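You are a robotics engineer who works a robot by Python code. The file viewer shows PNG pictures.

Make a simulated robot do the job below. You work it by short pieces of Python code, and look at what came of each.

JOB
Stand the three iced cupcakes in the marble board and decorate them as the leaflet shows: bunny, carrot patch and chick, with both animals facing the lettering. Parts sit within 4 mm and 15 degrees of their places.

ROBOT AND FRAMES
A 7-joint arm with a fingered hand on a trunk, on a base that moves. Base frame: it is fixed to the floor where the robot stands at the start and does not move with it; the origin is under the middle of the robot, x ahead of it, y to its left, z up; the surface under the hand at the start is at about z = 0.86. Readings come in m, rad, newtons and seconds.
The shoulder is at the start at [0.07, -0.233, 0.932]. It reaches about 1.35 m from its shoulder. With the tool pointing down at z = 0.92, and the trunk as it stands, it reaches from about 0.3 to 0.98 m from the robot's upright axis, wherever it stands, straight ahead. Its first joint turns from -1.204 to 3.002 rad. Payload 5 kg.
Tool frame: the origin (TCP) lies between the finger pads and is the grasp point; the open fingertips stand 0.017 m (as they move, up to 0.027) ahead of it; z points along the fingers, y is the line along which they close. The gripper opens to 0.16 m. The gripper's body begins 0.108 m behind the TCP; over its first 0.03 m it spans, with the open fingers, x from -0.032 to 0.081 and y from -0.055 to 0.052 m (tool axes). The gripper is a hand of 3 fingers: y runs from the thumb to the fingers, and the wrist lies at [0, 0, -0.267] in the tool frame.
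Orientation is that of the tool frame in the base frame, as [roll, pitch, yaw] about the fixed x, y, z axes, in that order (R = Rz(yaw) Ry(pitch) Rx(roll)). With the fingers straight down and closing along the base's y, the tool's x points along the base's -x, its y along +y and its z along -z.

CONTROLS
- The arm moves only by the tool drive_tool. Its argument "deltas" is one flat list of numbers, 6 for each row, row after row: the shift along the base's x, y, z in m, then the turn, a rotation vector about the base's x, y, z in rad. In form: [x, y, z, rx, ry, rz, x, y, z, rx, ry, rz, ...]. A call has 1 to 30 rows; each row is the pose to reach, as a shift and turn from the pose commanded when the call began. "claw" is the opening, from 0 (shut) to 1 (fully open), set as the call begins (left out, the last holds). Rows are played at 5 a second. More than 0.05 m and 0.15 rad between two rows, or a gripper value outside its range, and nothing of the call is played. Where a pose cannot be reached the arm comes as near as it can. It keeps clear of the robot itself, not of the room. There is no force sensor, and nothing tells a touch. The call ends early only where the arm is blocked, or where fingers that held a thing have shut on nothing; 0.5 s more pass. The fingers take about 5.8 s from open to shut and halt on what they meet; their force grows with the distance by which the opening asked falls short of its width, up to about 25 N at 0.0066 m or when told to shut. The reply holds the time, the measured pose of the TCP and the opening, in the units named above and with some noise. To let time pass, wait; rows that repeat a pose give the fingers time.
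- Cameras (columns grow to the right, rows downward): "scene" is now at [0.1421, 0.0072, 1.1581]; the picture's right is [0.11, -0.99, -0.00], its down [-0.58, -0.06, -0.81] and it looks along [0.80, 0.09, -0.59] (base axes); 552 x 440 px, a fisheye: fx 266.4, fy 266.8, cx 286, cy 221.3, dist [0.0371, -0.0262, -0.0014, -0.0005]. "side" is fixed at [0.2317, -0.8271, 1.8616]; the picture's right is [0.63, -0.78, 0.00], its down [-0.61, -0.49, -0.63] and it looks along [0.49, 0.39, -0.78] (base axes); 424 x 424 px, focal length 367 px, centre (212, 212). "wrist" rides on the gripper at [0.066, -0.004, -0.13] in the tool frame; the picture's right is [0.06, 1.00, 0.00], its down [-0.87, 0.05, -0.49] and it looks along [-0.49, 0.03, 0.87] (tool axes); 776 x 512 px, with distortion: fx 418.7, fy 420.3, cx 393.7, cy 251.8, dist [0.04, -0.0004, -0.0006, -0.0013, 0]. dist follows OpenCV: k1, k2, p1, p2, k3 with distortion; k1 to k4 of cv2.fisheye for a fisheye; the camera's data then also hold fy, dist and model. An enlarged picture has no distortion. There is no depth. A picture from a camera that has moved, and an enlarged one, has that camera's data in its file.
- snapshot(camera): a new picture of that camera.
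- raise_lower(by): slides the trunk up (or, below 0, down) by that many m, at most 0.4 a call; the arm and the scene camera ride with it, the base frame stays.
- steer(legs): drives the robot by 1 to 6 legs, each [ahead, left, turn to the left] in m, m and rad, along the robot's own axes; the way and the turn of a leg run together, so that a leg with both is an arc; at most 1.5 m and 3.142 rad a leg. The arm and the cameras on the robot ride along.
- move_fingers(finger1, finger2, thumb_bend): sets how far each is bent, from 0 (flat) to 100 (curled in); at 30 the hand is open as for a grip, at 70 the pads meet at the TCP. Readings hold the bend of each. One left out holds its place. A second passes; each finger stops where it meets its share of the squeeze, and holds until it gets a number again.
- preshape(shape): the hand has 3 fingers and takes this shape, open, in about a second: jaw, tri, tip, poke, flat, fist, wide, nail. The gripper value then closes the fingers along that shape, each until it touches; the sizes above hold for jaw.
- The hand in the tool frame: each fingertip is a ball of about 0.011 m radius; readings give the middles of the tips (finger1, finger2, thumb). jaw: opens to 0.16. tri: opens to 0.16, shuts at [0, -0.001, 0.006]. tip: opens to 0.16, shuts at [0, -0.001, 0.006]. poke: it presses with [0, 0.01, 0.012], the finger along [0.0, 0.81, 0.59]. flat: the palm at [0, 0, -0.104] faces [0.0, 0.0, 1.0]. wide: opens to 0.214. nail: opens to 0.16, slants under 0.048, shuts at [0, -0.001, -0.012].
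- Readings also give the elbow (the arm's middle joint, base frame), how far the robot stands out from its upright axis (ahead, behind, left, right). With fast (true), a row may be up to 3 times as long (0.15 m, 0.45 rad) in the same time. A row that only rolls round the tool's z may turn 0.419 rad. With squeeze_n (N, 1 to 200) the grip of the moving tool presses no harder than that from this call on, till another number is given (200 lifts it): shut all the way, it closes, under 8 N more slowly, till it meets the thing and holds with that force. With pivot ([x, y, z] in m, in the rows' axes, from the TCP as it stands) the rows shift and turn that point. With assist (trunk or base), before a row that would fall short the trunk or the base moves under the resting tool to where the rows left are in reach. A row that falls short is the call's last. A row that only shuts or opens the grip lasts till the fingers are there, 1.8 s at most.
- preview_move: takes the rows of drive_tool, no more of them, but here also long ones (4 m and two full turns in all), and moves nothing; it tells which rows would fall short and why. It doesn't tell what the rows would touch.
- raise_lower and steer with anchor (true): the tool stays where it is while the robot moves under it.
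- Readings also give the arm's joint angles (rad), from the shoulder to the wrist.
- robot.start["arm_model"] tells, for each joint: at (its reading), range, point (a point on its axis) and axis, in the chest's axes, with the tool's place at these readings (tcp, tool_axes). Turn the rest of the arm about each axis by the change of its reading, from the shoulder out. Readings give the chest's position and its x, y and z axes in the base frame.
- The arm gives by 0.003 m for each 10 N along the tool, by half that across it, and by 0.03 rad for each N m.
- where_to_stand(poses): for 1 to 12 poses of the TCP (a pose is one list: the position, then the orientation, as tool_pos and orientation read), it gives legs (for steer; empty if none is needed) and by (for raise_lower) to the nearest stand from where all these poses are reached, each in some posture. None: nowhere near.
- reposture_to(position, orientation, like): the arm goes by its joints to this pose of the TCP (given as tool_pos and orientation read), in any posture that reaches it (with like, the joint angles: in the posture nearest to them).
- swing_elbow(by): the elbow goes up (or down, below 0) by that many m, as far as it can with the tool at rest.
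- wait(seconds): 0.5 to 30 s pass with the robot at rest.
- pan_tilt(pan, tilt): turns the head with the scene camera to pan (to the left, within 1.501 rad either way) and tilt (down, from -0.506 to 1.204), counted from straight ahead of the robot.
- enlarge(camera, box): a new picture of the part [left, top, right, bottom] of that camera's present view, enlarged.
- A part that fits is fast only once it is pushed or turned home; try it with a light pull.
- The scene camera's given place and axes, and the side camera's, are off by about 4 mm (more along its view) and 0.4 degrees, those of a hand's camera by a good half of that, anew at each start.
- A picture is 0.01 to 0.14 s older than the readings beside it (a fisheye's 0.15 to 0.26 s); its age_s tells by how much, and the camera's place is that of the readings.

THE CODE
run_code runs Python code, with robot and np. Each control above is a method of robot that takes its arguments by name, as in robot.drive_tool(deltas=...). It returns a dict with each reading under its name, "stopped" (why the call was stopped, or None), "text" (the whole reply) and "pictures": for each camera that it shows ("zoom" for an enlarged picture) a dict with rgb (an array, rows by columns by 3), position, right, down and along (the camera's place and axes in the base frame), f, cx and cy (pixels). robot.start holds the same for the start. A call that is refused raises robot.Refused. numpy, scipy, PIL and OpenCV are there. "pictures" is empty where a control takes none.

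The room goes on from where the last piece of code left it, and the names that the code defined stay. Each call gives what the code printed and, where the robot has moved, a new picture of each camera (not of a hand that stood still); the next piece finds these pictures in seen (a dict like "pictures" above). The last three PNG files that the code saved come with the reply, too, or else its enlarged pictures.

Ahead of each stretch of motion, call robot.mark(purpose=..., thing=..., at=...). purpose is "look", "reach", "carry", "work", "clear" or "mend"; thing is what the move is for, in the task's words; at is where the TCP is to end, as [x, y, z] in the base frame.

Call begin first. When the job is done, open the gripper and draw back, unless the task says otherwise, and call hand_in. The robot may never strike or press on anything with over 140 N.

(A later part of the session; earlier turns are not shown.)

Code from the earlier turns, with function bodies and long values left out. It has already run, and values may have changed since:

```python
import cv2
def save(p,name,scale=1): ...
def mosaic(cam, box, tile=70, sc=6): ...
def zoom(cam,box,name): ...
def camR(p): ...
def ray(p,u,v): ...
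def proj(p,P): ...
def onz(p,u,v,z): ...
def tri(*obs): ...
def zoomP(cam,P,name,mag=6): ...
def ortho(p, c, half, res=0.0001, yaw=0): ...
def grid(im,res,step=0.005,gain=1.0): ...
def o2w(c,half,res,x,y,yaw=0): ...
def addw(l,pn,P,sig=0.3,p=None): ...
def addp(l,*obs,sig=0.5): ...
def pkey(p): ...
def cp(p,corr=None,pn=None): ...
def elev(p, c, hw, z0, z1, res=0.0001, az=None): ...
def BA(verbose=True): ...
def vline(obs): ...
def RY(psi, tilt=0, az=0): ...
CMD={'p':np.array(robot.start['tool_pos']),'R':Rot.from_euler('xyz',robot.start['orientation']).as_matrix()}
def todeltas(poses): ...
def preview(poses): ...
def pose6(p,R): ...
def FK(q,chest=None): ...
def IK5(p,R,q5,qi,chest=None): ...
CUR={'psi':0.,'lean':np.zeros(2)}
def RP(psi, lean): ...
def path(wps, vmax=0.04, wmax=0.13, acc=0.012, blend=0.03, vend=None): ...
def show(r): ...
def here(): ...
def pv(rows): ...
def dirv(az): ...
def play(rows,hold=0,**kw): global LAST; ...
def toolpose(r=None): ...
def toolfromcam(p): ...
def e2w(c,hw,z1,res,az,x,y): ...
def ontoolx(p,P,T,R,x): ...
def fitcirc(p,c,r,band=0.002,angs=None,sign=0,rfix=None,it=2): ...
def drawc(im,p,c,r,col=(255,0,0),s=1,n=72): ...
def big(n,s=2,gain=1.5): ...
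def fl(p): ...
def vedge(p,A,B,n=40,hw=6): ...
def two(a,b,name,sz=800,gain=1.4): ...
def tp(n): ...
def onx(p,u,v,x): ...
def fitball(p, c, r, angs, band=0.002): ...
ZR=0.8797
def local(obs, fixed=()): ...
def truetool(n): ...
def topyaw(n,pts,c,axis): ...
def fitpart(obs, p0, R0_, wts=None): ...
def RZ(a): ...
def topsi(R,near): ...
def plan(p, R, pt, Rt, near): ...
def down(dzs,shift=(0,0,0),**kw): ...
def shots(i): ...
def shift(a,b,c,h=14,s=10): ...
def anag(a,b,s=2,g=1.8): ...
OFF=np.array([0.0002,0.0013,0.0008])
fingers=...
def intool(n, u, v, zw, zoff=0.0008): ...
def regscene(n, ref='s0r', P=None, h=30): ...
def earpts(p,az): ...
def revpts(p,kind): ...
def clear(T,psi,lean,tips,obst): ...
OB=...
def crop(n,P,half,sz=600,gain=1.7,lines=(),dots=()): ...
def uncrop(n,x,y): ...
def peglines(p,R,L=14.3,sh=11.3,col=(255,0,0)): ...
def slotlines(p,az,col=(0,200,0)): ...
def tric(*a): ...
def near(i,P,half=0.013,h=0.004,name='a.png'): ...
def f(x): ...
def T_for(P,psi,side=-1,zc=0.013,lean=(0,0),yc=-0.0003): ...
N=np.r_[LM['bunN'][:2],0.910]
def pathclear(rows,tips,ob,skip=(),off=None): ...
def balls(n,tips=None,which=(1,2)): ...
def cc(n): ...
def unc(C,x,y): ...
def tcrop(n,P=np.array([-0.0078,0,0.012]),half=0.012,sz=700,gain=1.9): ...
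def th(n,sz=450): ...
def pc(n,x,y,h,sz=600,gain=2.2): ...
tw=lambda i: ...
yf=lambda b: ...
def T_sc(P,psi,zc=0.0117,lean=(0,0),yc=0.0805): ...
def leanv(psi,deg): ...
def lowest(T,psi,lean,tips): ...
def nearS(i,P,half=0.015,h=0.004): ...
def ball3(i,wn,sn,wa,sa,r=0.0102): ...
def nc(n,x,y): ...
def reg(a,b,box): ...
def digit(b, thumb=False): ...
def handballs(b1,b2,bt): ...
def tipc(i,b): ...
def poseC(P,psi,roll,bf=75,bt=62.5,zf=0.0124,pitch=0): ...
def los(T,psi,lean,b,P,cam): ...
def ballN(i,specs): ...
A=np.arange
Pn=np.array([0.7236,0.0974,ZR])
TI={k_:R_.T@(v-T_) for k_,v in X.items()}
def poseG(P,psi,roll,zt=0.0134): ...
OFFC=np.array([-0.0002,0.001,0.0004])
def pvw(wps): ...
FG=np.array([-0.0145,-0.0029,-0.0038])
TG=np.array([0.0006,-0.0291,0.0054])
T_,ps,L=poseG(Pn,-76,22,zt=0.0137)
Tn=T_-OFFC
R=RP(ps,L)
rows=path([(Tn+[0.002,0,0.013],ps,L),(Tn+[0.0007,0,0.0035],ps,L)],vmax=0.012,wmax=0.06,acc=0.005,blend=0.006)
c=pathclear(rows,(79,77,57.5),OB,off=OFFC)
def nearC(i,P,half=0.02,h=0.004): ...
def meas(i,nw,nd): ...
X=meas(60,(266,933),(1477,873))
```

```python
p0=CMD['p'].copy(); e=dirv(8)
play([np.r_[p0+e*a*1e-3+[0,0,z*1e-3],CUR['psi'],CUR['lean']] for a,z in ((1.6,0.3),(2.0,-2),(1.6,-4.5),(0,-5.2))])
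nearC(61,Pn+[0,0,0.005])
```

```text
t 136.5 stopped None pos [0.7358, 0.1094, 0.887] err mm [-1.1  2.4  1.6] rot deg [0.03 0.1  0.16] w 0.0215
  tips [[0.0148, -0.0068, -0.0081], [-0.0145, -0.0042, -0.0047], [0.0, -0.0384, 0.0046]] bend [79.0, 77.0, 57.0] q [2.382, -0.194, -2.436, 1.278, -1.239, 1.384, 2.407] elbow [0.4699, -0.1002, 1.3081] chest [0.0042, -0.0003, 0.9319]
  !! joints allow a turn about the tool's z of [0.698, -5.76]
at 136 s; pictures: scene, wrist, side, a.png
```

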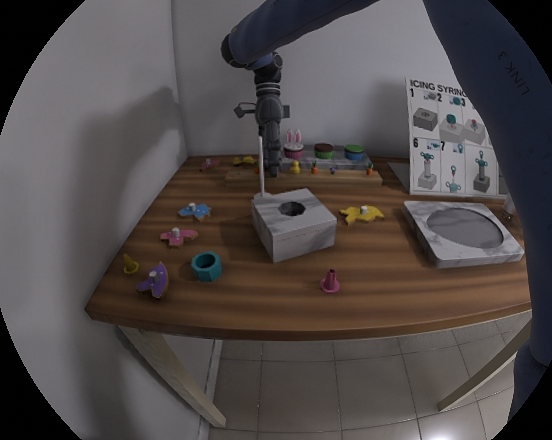

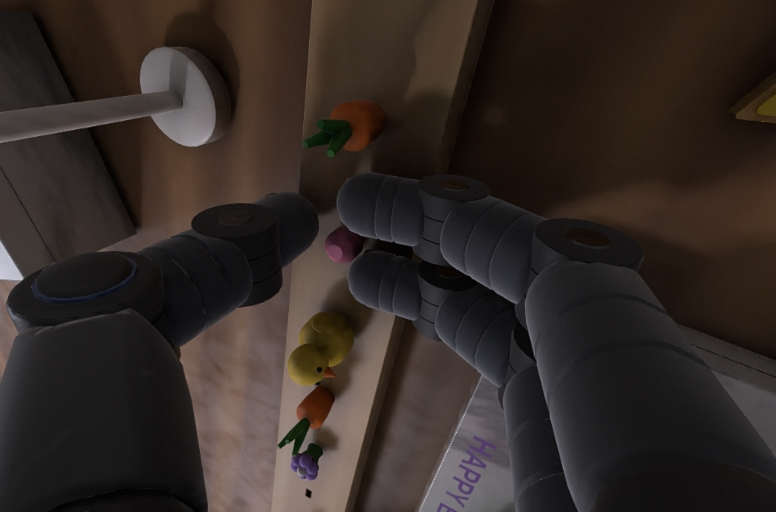

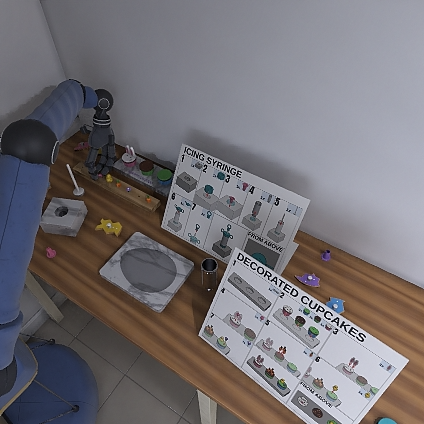

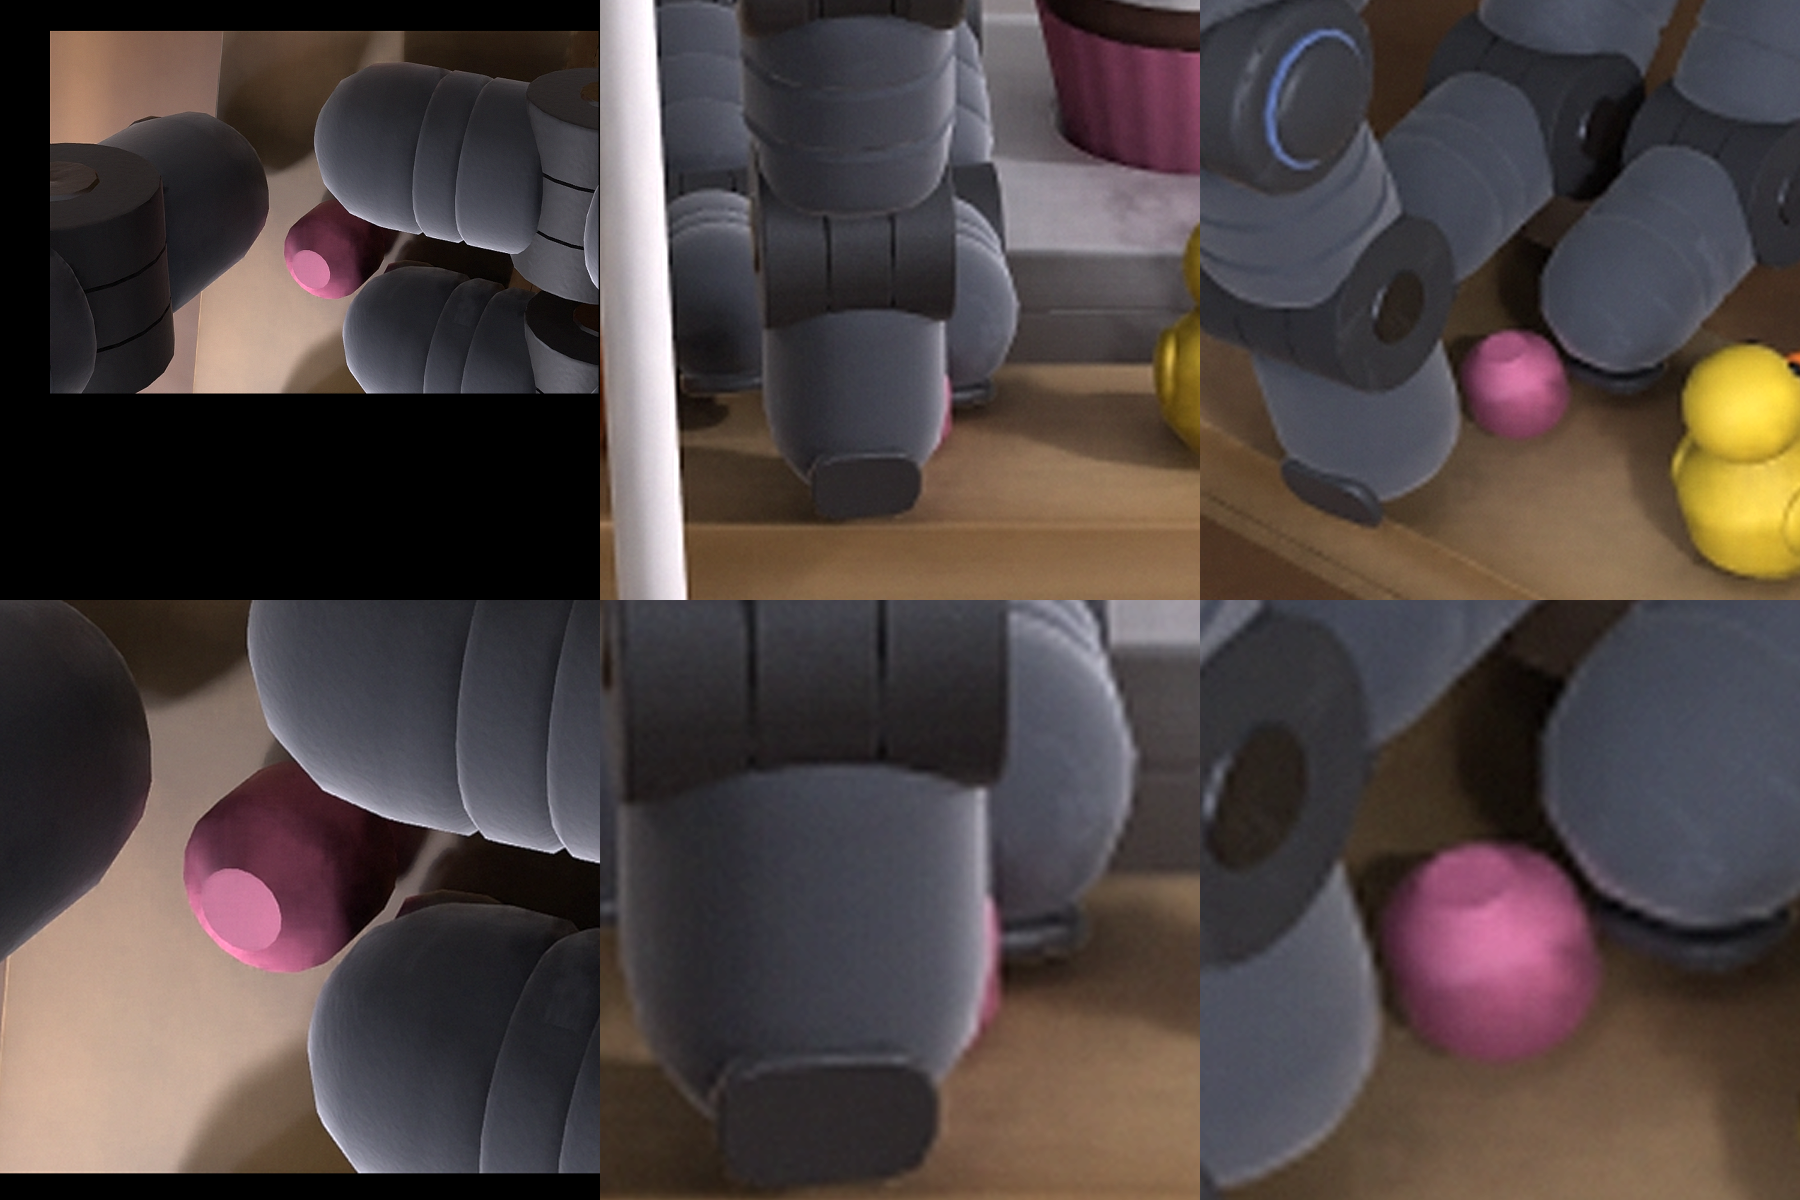

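```python
X=meas(61,(241,909),(1462,884))
```

```text
w61 10.79 0.62  d61 10.4 0.78
  w61 11.71 0.95  d61 11.95 0.91  s61 12.08 0.63
res mm [0.02 0.1  0.03 0.11 0.03 0.04 0.18]
{'f1': array([17.71, -2.82, 11.46]), 'f2': array([-20.06,   3.13,  15.59]), 'nt': array([ 0.,  0., 13.])}
[0.7213 0.097  0.8924] [0.0002 0.0019 0.0008] {'f1': array([-0.0147, -0.0034, -0.0037]), 'f2': array([ 0.0003, -0.0375,  0.0058]), 'nt': array([-0.0076, -0.0192,  0.0011])}
at 136 s; pictures: none, as the robot has not moved
```

```python
Pn=np.array([0.7213,0.097,ZR])
down((-0.4,),shift=(-0.0028,-0.0009,0))
fingers(thumb_bend=62.3)
nearC(62,Pn+[0,0,0.005])
```

```text
t 136.9 stopped None pos [0.7336, 0.1094, 0.8867] err mm [-0.5  3.3  0.9] rot deg [0.14 0.13 0.16] w 0.0215
  tips [[0.0148, -0.0068, -0.0081], [-0.0145, -0.0042, -0.0047], [0.0, -0.0384, 0.0046]] bend [79.0, 77.0, 57.0] q [2.384, -0.185, -2.424, 1.286, -1.243, 1.374, 2.412] elbow [0.4665, -0.1073, 1.3083] chest [0.0042, -0.0004, 0.9319]
  !! joints allow a turn about the tool's z of [0.698, -5.934]
t 137.9 stopped None pos [0.7332, 0.108, 0.8881] err mm [-0.9  1.9  2.3] rot deg [0.02 0.4  0.16] w 0.0149
  tips [[0.0148, -0.0068, -0.0081], [-0.0144, -0.0023, -0.0036], [0.0002, -0.0289, 0.0059]] bend [79.0, 76.0, 62.0] q [2.386, -0.188, -2.431, 1.285, -1.243, 1.381, 2.41] elbow [0.4691, -0.1016, 1.3078] chest [0.0038, -0.0015, 0.9312]
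at 138 s; pictures: scene, wrist, side, a.png
```

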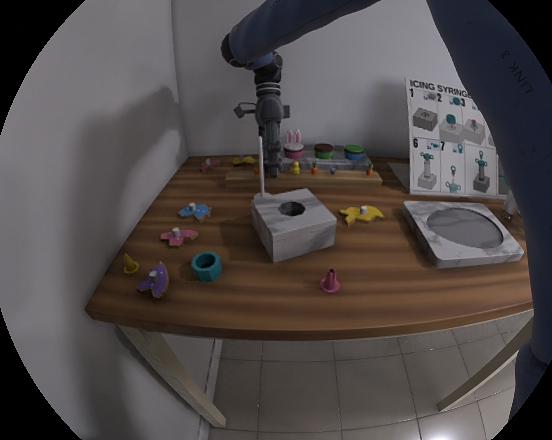

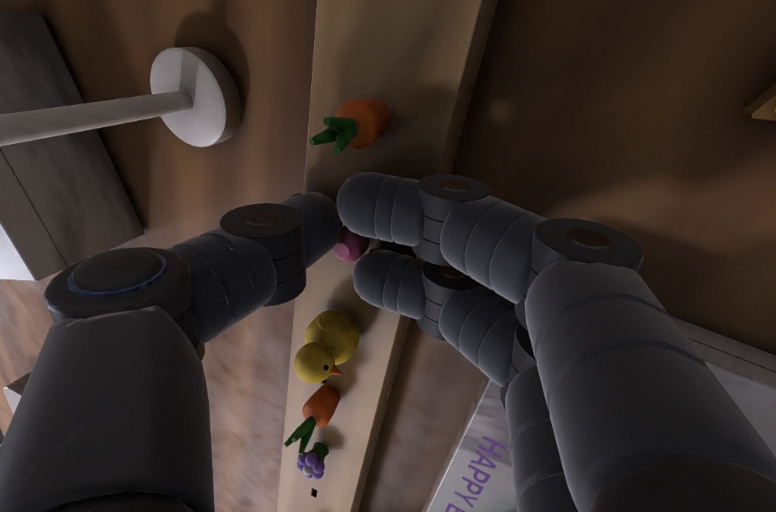

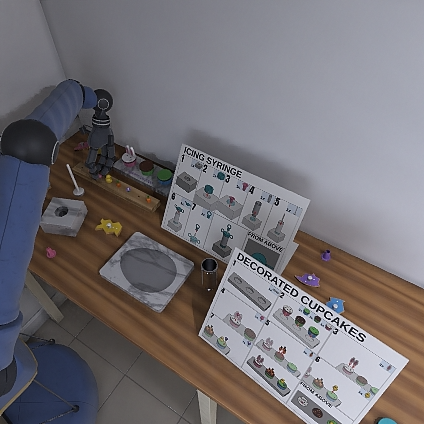

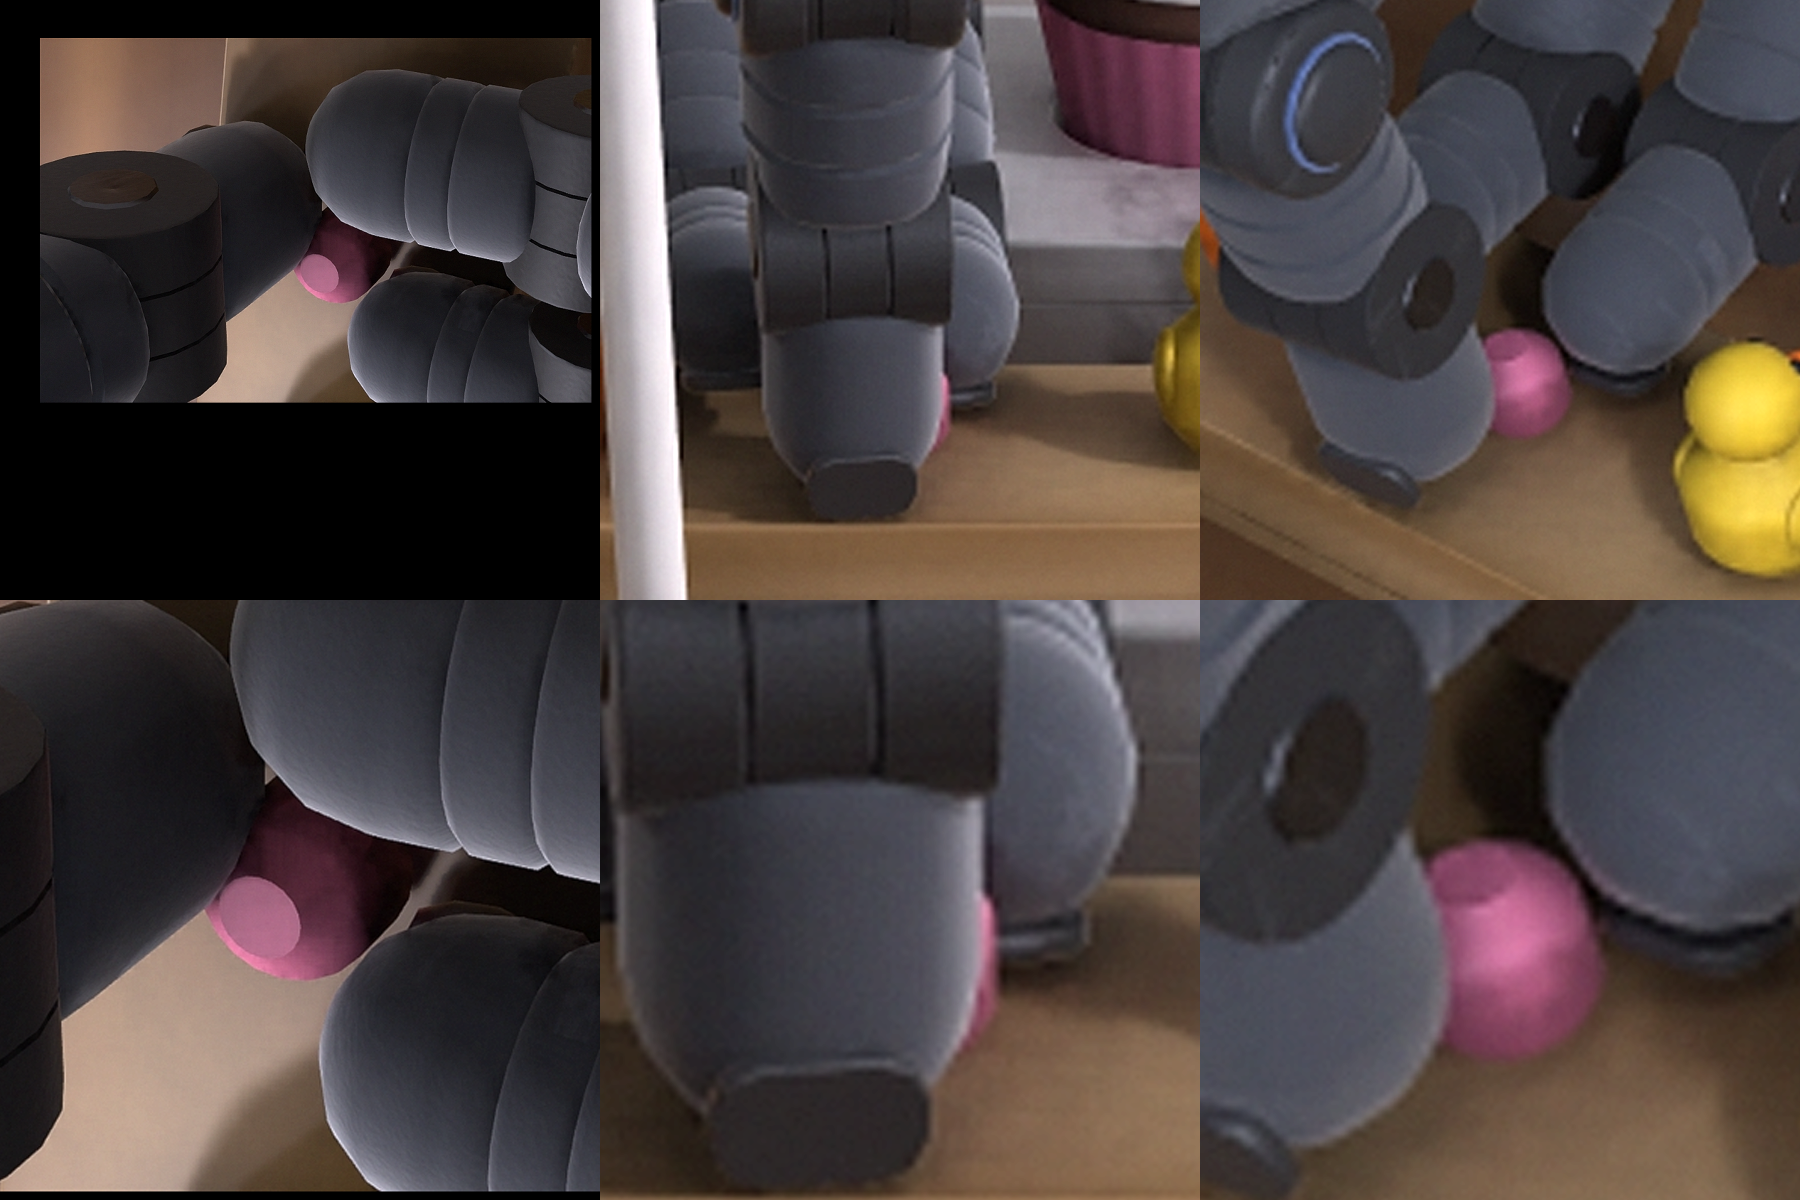

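```python
obs=ballN(1,[('w62',A(130,250,3)),('d62',A(20,210,3))])+ballN(2,[('w62',np.r_[A(-100,-40,2),A(5,60,2)]),('d62',A(-30,75,3)),('s62',np.r_[A(0,45,2),A(135,180,2)])])
obs+=[('nt',)+uncrop('w62',260,918),('nt',)+uncrop('d62',1469,881)]
X=local(obs); print({k_:(np.round((v-X['nt']+[0,0,0.013])*1e3,2),round(np.linalg.norm((v-X['nt'])[:2])*1e3,1)) for k_,v in X.items()})
T_,R_=truetool('w62'); print(X['nt'],T_-CMD['p'],{k_:R_.T@(v-T_) for k_,v in X.items()})
```

```text
w62 10.94 0.82  d62 10.41 0.73
  w62 11.71 0.57  d62 12.27 0.86  s62 11.82 0.83
res mm [0.   0.02 0.01 0.04 0.02 0.   0.  ]
{'f1': (array([17.44, -3.22, 11.48]), np.float64(17.7)), 'f2': (array([-14.21,   4.41,  13.43]), np.float64(14.9)), 'nt': (array([ 0.,  0., 13.]), np.float64(0.0))}
[0.7196 0.0969 0.8919] [-0.0003  0.0022  0.0018] {'f1': array([-0.0149, -0.0014, -0.0025]), 'f2': array([ 0.0002, -0.0289,  0.0066]), 'nt': array([-0.0075, -0.0169,  0.0022])}
at 138 s; pictures: none, as the robot has not moved
```

```python
T2,ps2,L2=poseG(N,26,22)
robot.mark(purpose='carry',thing='bunny nose',at=fl(T2))
down((-2.5,-6,-8))
nearC(63,Pn+[0,0,0.007])
```

```text
t 139.0 stopped None pos [0.7347, 0.1075, 0.8963] err mm [0.6 1.4 2.5] rot deg [0.02 0.4  0.16] w 0.0151
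  tips [[0.0148, -0.0068, -0.0081], [-0.0147, -0.0063, -0.0048], [-0.0001, -0.0298, 0.0049]] bend [79.0, 78.0, 61.0] q [2.396, -0.195, -2.443, 1.279, -1.243, 1.4, 2.396] elbow [0.4594, -0.0991, 1.3144] chest [0.0034, -0.0009, 0.9324]
  !! joints allow a turn about the tool's z of [0.698, -5.76]
at 139 s; pictures: scene, wrist, side, a.png
```

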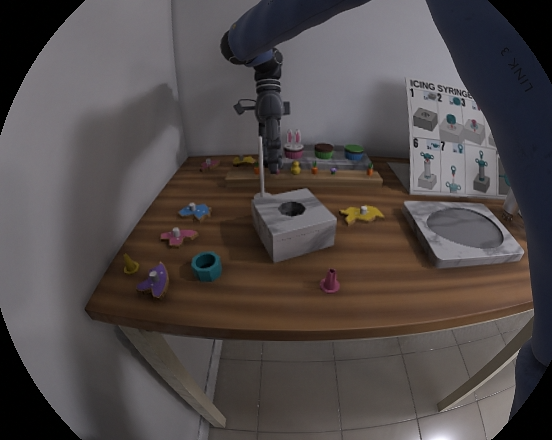

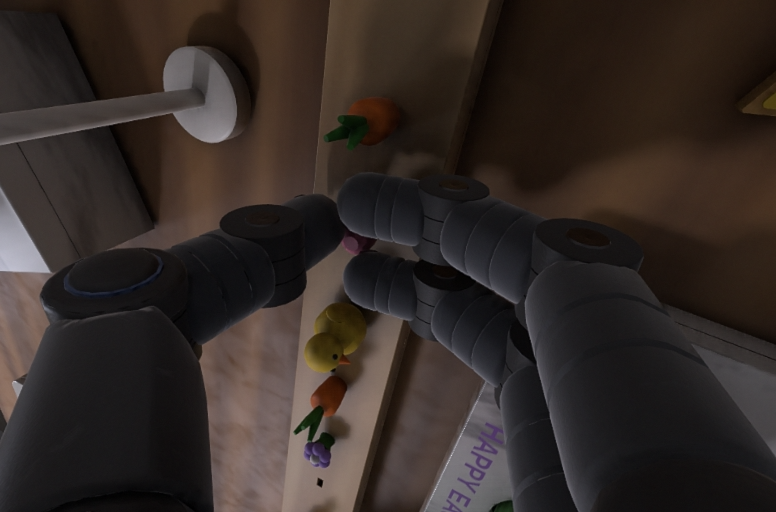

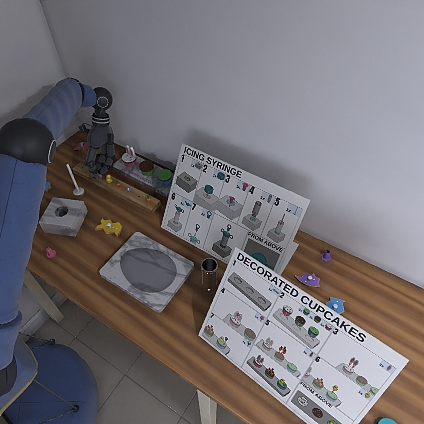

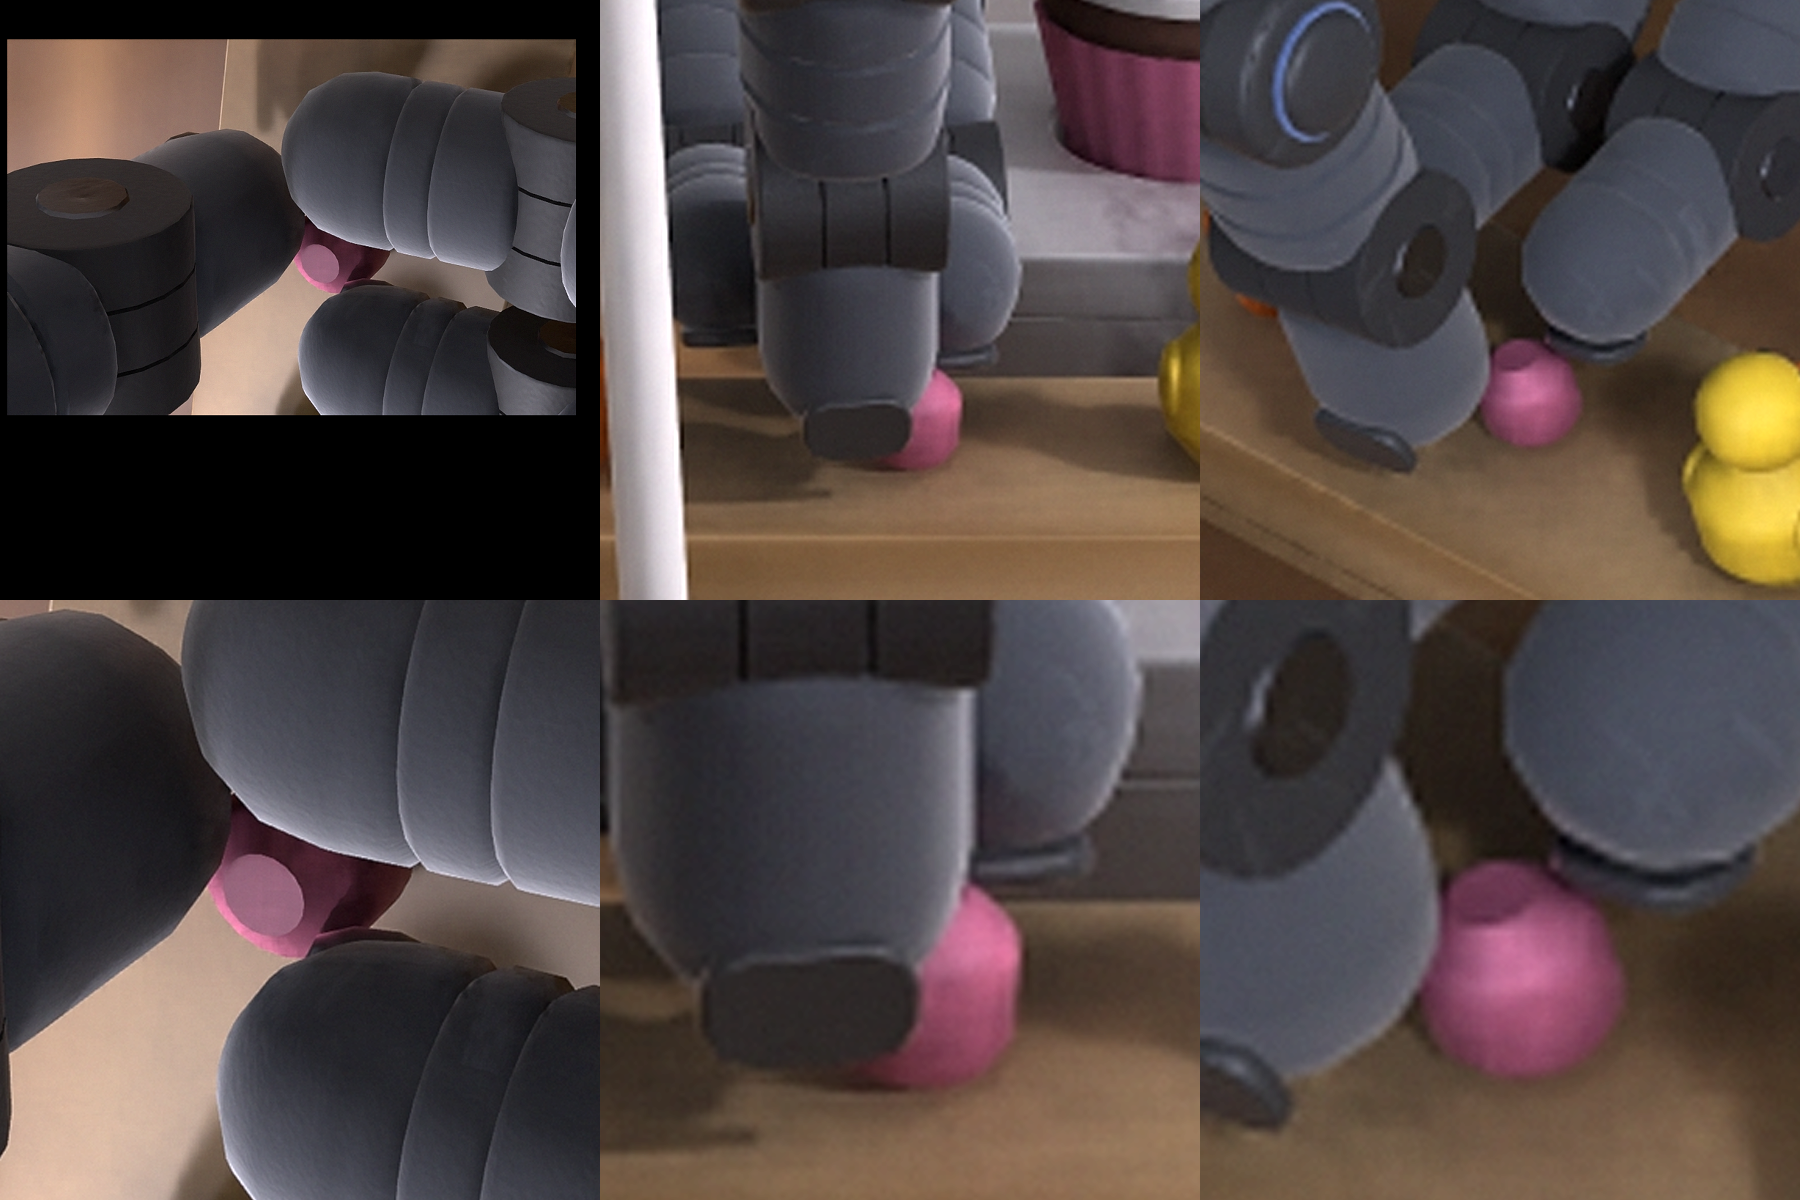

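```python
def topview(n,guess,z,half=0.009,res=0.00004):
    p=cp(n); return np.clip(ortho(p,np.r_[guess[:2],ZR+z],half,res).astype(float)*2.2,0,255).astype(np.uint8)
G={'w46b':(0.7229,0.0977),'w52':(0.7241,0.0979),'w53':(0.7234,0.0974),'w54':(0.7225,0.0974),'w55':(0.724,0.0977),'w56':(0.7235,0.0974),'w57':(0.723,0.097),'w58':(0.7236,0.0974),'w60':(0.7226,0.0969),'w61':(0.7213,0.097),'w62':(0.7196,0.0969),'w63':(0.721,0.096)}
ims=[]
for n,g in G.items():
    im=topview(n,g,0.009).copy(); cv2.putText(im,n,(5,20),0,0.7,(255,255,0),2); ims.append(im)
save(np.vstack([np.hstack(ims[i:i+4]) for i in (0,4,8)]),'a.png')
```

```text
at 139 s; pictures: a.png
```

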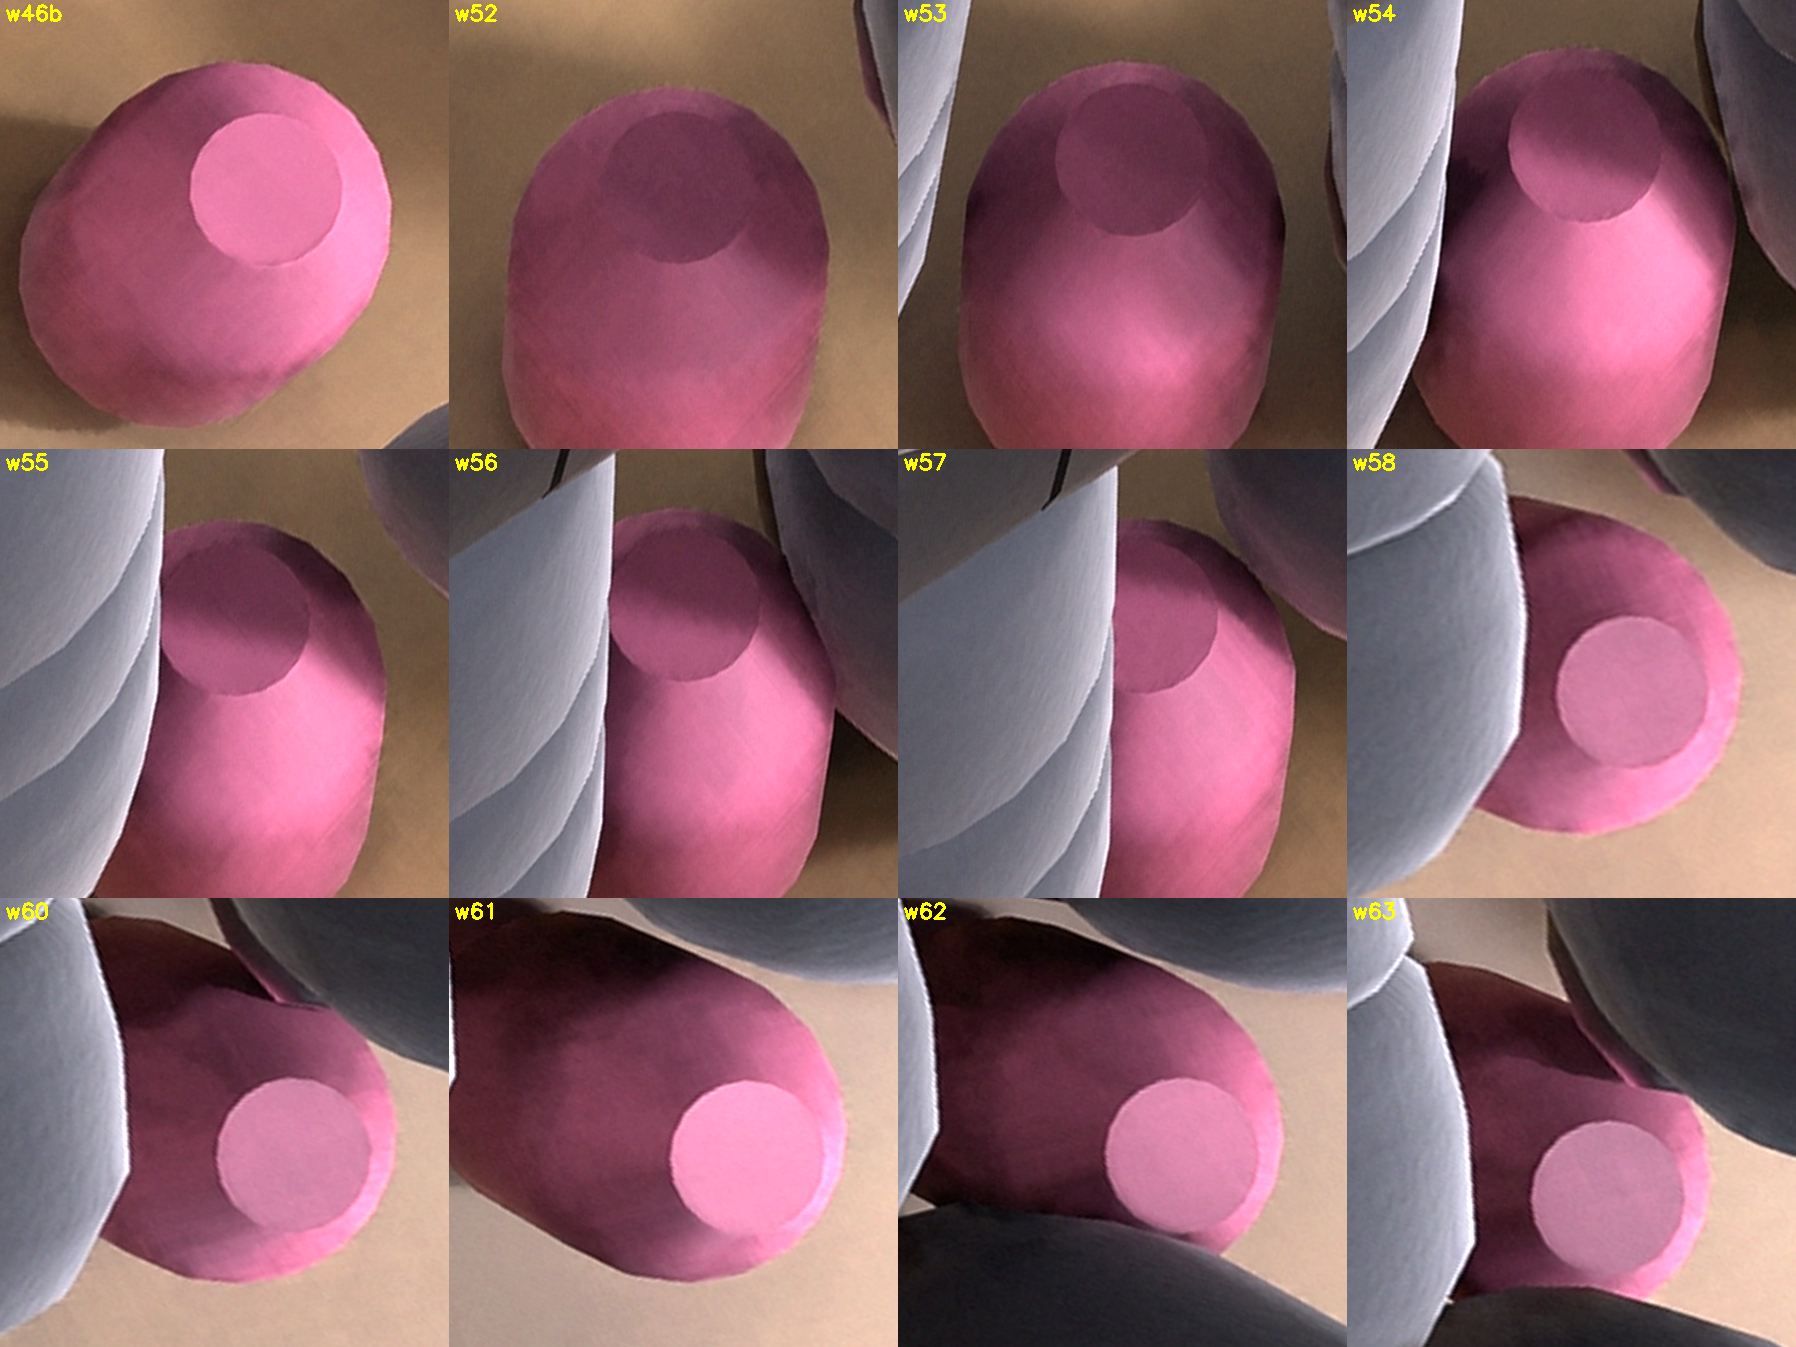

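```python
from scipy.ndimage import gaussian_filter, map_coordinates
CT={'w46b':(266,189),'w52':(678,187),'w53':(1131,160),'w54':(1585,145),'w55':(233,619),'w56':(684,605),'w57':(1142,617),'w58':(1633,691),'w60':(293,1154),'w61':(747,1156),'w62':(1182,1154),'w63':(1608,1197)}
def facets(n,ring):
    g=G[n]; res=0.00004; x,y=CT[n]; x%=449; y%=449
    P9=np.array([g[0]+0.009-y*res,g[1]+0.009-x*res,ZR+0.009]); p=cp(n); uv=proj(p,P9); c=onz(p,uv[0],uv[1],ZR+0.013)
    z,r0=(0.013,0.003) if ring=='top' else (0.0095,0.00645)
    az=np.degrees(np.arctan2(*(c-p['position'])[1::-1]))
    an=np.radians(np.arange(0,360,1.5) if ring=='top' else az+np.arange(-80,80,1.0))
    rr=r0+np.linspace(-0.0005,0.0005,101)
    Q=np.r_[c[:2],ZR+z]+rr[None,:,None]*np.stack([np.cos(an),np.sin(an),0*an],1)[:,None,:]
    uv=proj(p,Q.reshape(-1,3)).reshape(len(an),101,2)-.5; im=gaussian_filter(p['rgb'].astype(float),(0.8,0.8,0))
    I=np.stack([map_coordinates(im[...,ch],[uv[...,1],uv[...,0]],order=3,mode='nearest') for ch in range(3)],-1)
    gr=np.linalg.norm(np.gradient(I,axis=1),axis=2); r=rr[gr.argmax(1)]*1e3; out=[]
    for k in (16,18,20,24):
        M=np.stack([1+0*an,np.cos(an),np.sin(an),np.cos(2*an),np.sin(2*an),np.cos(k*an),np.sin(k*an)],1); w=np.ones(len(an))
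        for it in range(12):
            s=np.linalg.lstsq(M*w[:,None],r*w,rcond=None)[0]; e=r-M@s; w=1/np.sqrt(1+(e/0.025)**2)
        out.append((k,round(np.hypot(s[5],s[6])*1e3),round(np.degrees(np.arctan2(s[6],s[5]))/k,1)))
    return [(k,int(a),float(b)) for k,a,b in out]
for n in G: print(n,max(facets(n,'top'),key=lambda t:t[1]),max(facets(n,'sh'),key=lambda t:t[1]))
```

```text
w46b (20, 15, 5.9) (20, 27, 5.8)
w52 (20, 11, 4.3) (20, 24, 4.9)
w53 (20, 10, 3.3) (20, 19, 3.9)
w54 (20, 12, -0.2) (16, 28, -9.7)
w55 (20, 13, 4.2) (20, 26, 5.1)
w56 (20, 13, 2.4) (16, 31, 2.9)
w57 (20, 10, 5.8) (18, 22, -6.0)
w58 (20, 11, 2.7) (20, 14, 3.7)
w60 (20, 15, 3.4) (20, 16, 2.5)
w61 (20, 13, 1.0) (20, 23, 1.1)
w62 (20, 11, -2.3) (18, 23, 4.0)
w63 (20, 13, -0.1) (20, 28, -0.9)
at 139 s; pictures: none, as the robot has not moved
```

```python
n,u,v=uncrop('d63',1487,901); Pn=onz(cp(n),u,v,0.8923); print('nose',Pn); Pn=np.r_[Pn[:2],ZR]; OB['nose']=revpts(Pn,'nose')
Tn=T_for(Pn,-76,zc=0.0135)-[0,0,0.0155]-OFF
Tup=np.array([0.727,0.096,0.928])
rows=path([(CMD['p']+[0,0,0.014],-76,CUR['lean']*0.95),(Tup,-71,(0,0))],vmax=0.025,wmax=0.1,acc=0.008,blend=0.01)
c=pathclear(rows,(79,78,61),{k_:v for k_,v in OB.items() if k_!='nose'}); print(len(rows),c)
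for b in (30,45,60): print(clear(Tup,-71,(0,0),(b,b,b),OB))
assert pv(rows)
robot.mark(purpose='mend',thing='bunny nose',at=fl(Tn))
play(rows)
LAST=robot.preshape(shape='nail'); show(LAST)
```

```text
nose [0.7199 0.0961 0.8923]
7 {'bunny': (21.5, 'f2PIP', 0), 'car1': (9.1, 'f1distal', 0), 'chick': (20.2, 'f2nail', 4), 'rack': (11.7, 'thdistal', 0), 'board': (21.0, 'f2DIP', 0)}
{'bunny': (18.5, 'f2distal')}
{}
{}
7 rows: every row is in reach
t 140.9 stopped None pos [0.7255, 0.0971, 0.9298] err mm [-1.5  1.1  1.8] rot deg [-0.14  0.23 -0.2 ] w 0.0139
  tips [[0.0148, -0.0068, -0.0081], [-0.0148, -0.0048, -0.0044], [-0.0001, -0.028, 0.0046]] bend [79.0, 77.0, 62.0] q [2.447, 0.093, -2.105, 1.59, -1.133, 0.86, 2.693] elbow [0.445, -0.252, 1.3535] chest [0.0047, -0.0017, 0.9302]
  !! joints allow a turn about the tool's z of [0.349, -6.109]
t 141.8 stopped None pos [0.7255, 0.0968, 0.9298] err mm [-1.5  0.8  1.8] rot deg [-0.14  0.23 -0.2 ] w 0.159
  tips [[0.015, 0.0848, 0.008], [-0.015, 0.0874, 0.008], [0.0002, -0.0902, 0.0063]] bend [33.0, 32.0, 32.0] q [2.447, 0.093, -2.105, 1.59, -1.133, 0.862, 2.693] elbow [0.4429, -0.2498, 1.3501] chest [0.0046, -0.0019, 0.9302]
at 142 s; pictures: scene, wrist, side
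```

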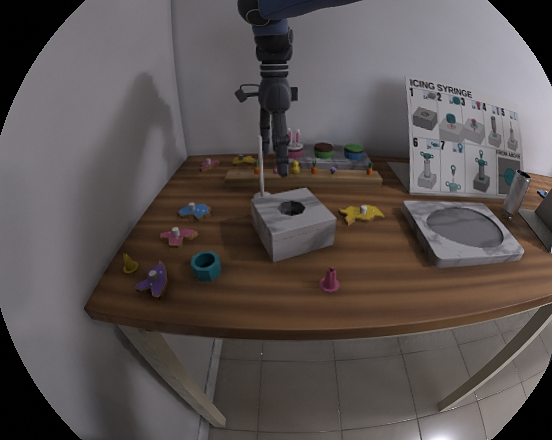

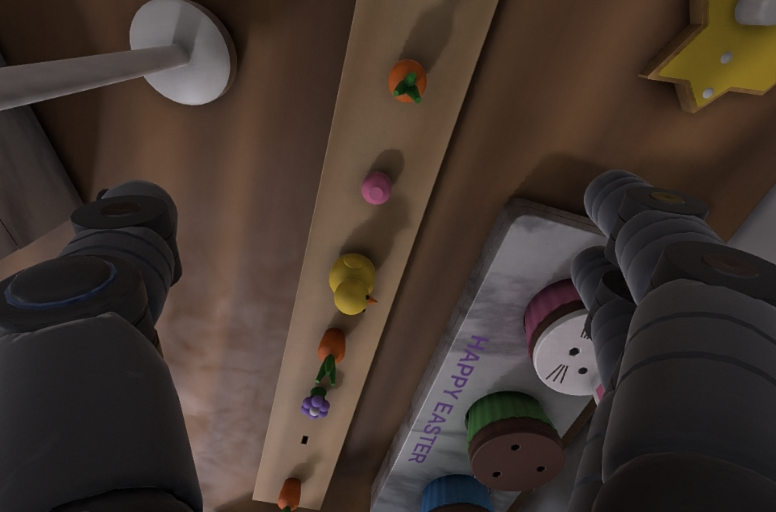

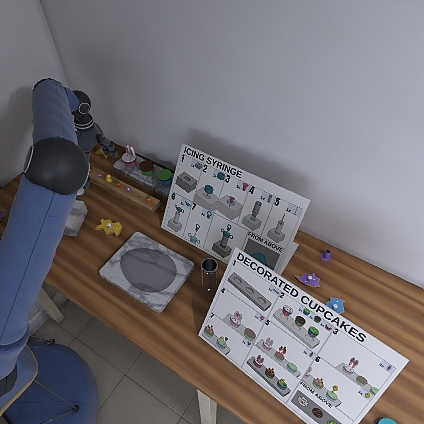

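```python
zoom('wrist',[320,140,440,240],'w64'); zoomP('side',Pn+[0,0,0.01],'d64',14)
Th=np.r_[(T_for(Pn,-72)-OFF)[:2],0.911]; p0=CMD['p'].copy()
rows=[np.r_[p0+(Th-p0)*s,-71-s,0,0] for s in (lambda t:t*t*(3-2*t))(np.linspace(0,1,25)[1:])]
play(rows,claw=0.115,squeeze_n=10)
near(65,Pn+[0,0,0.01],half=0.025)
```

```text
t 149.4 stopped None pos [0.717, 0.1045, 0.9119] err mm [-0.6  2.2  0.9] rot deg [-0.03  0.27  0.17] w 0.0192
  tips [[0.0144, 0.02, -0.0121], [-0.0152, 0.0205, -0.0126], [-0.0004, -0.0219, -0.0127]] bend [71.0, 71.0, 56.0] q [2.429, 0.094, -2.091, 1.621, -1.114, 0.833, 2.745] elbow [0.4512, -0.2538, 1.3447] chest [0.0047, -0.0018, 0.9304]
  !! joints allow a turn about the tool's z of [0.349, -6.109]
at 149 s; pictures: scene, wrist, side, a.png
```

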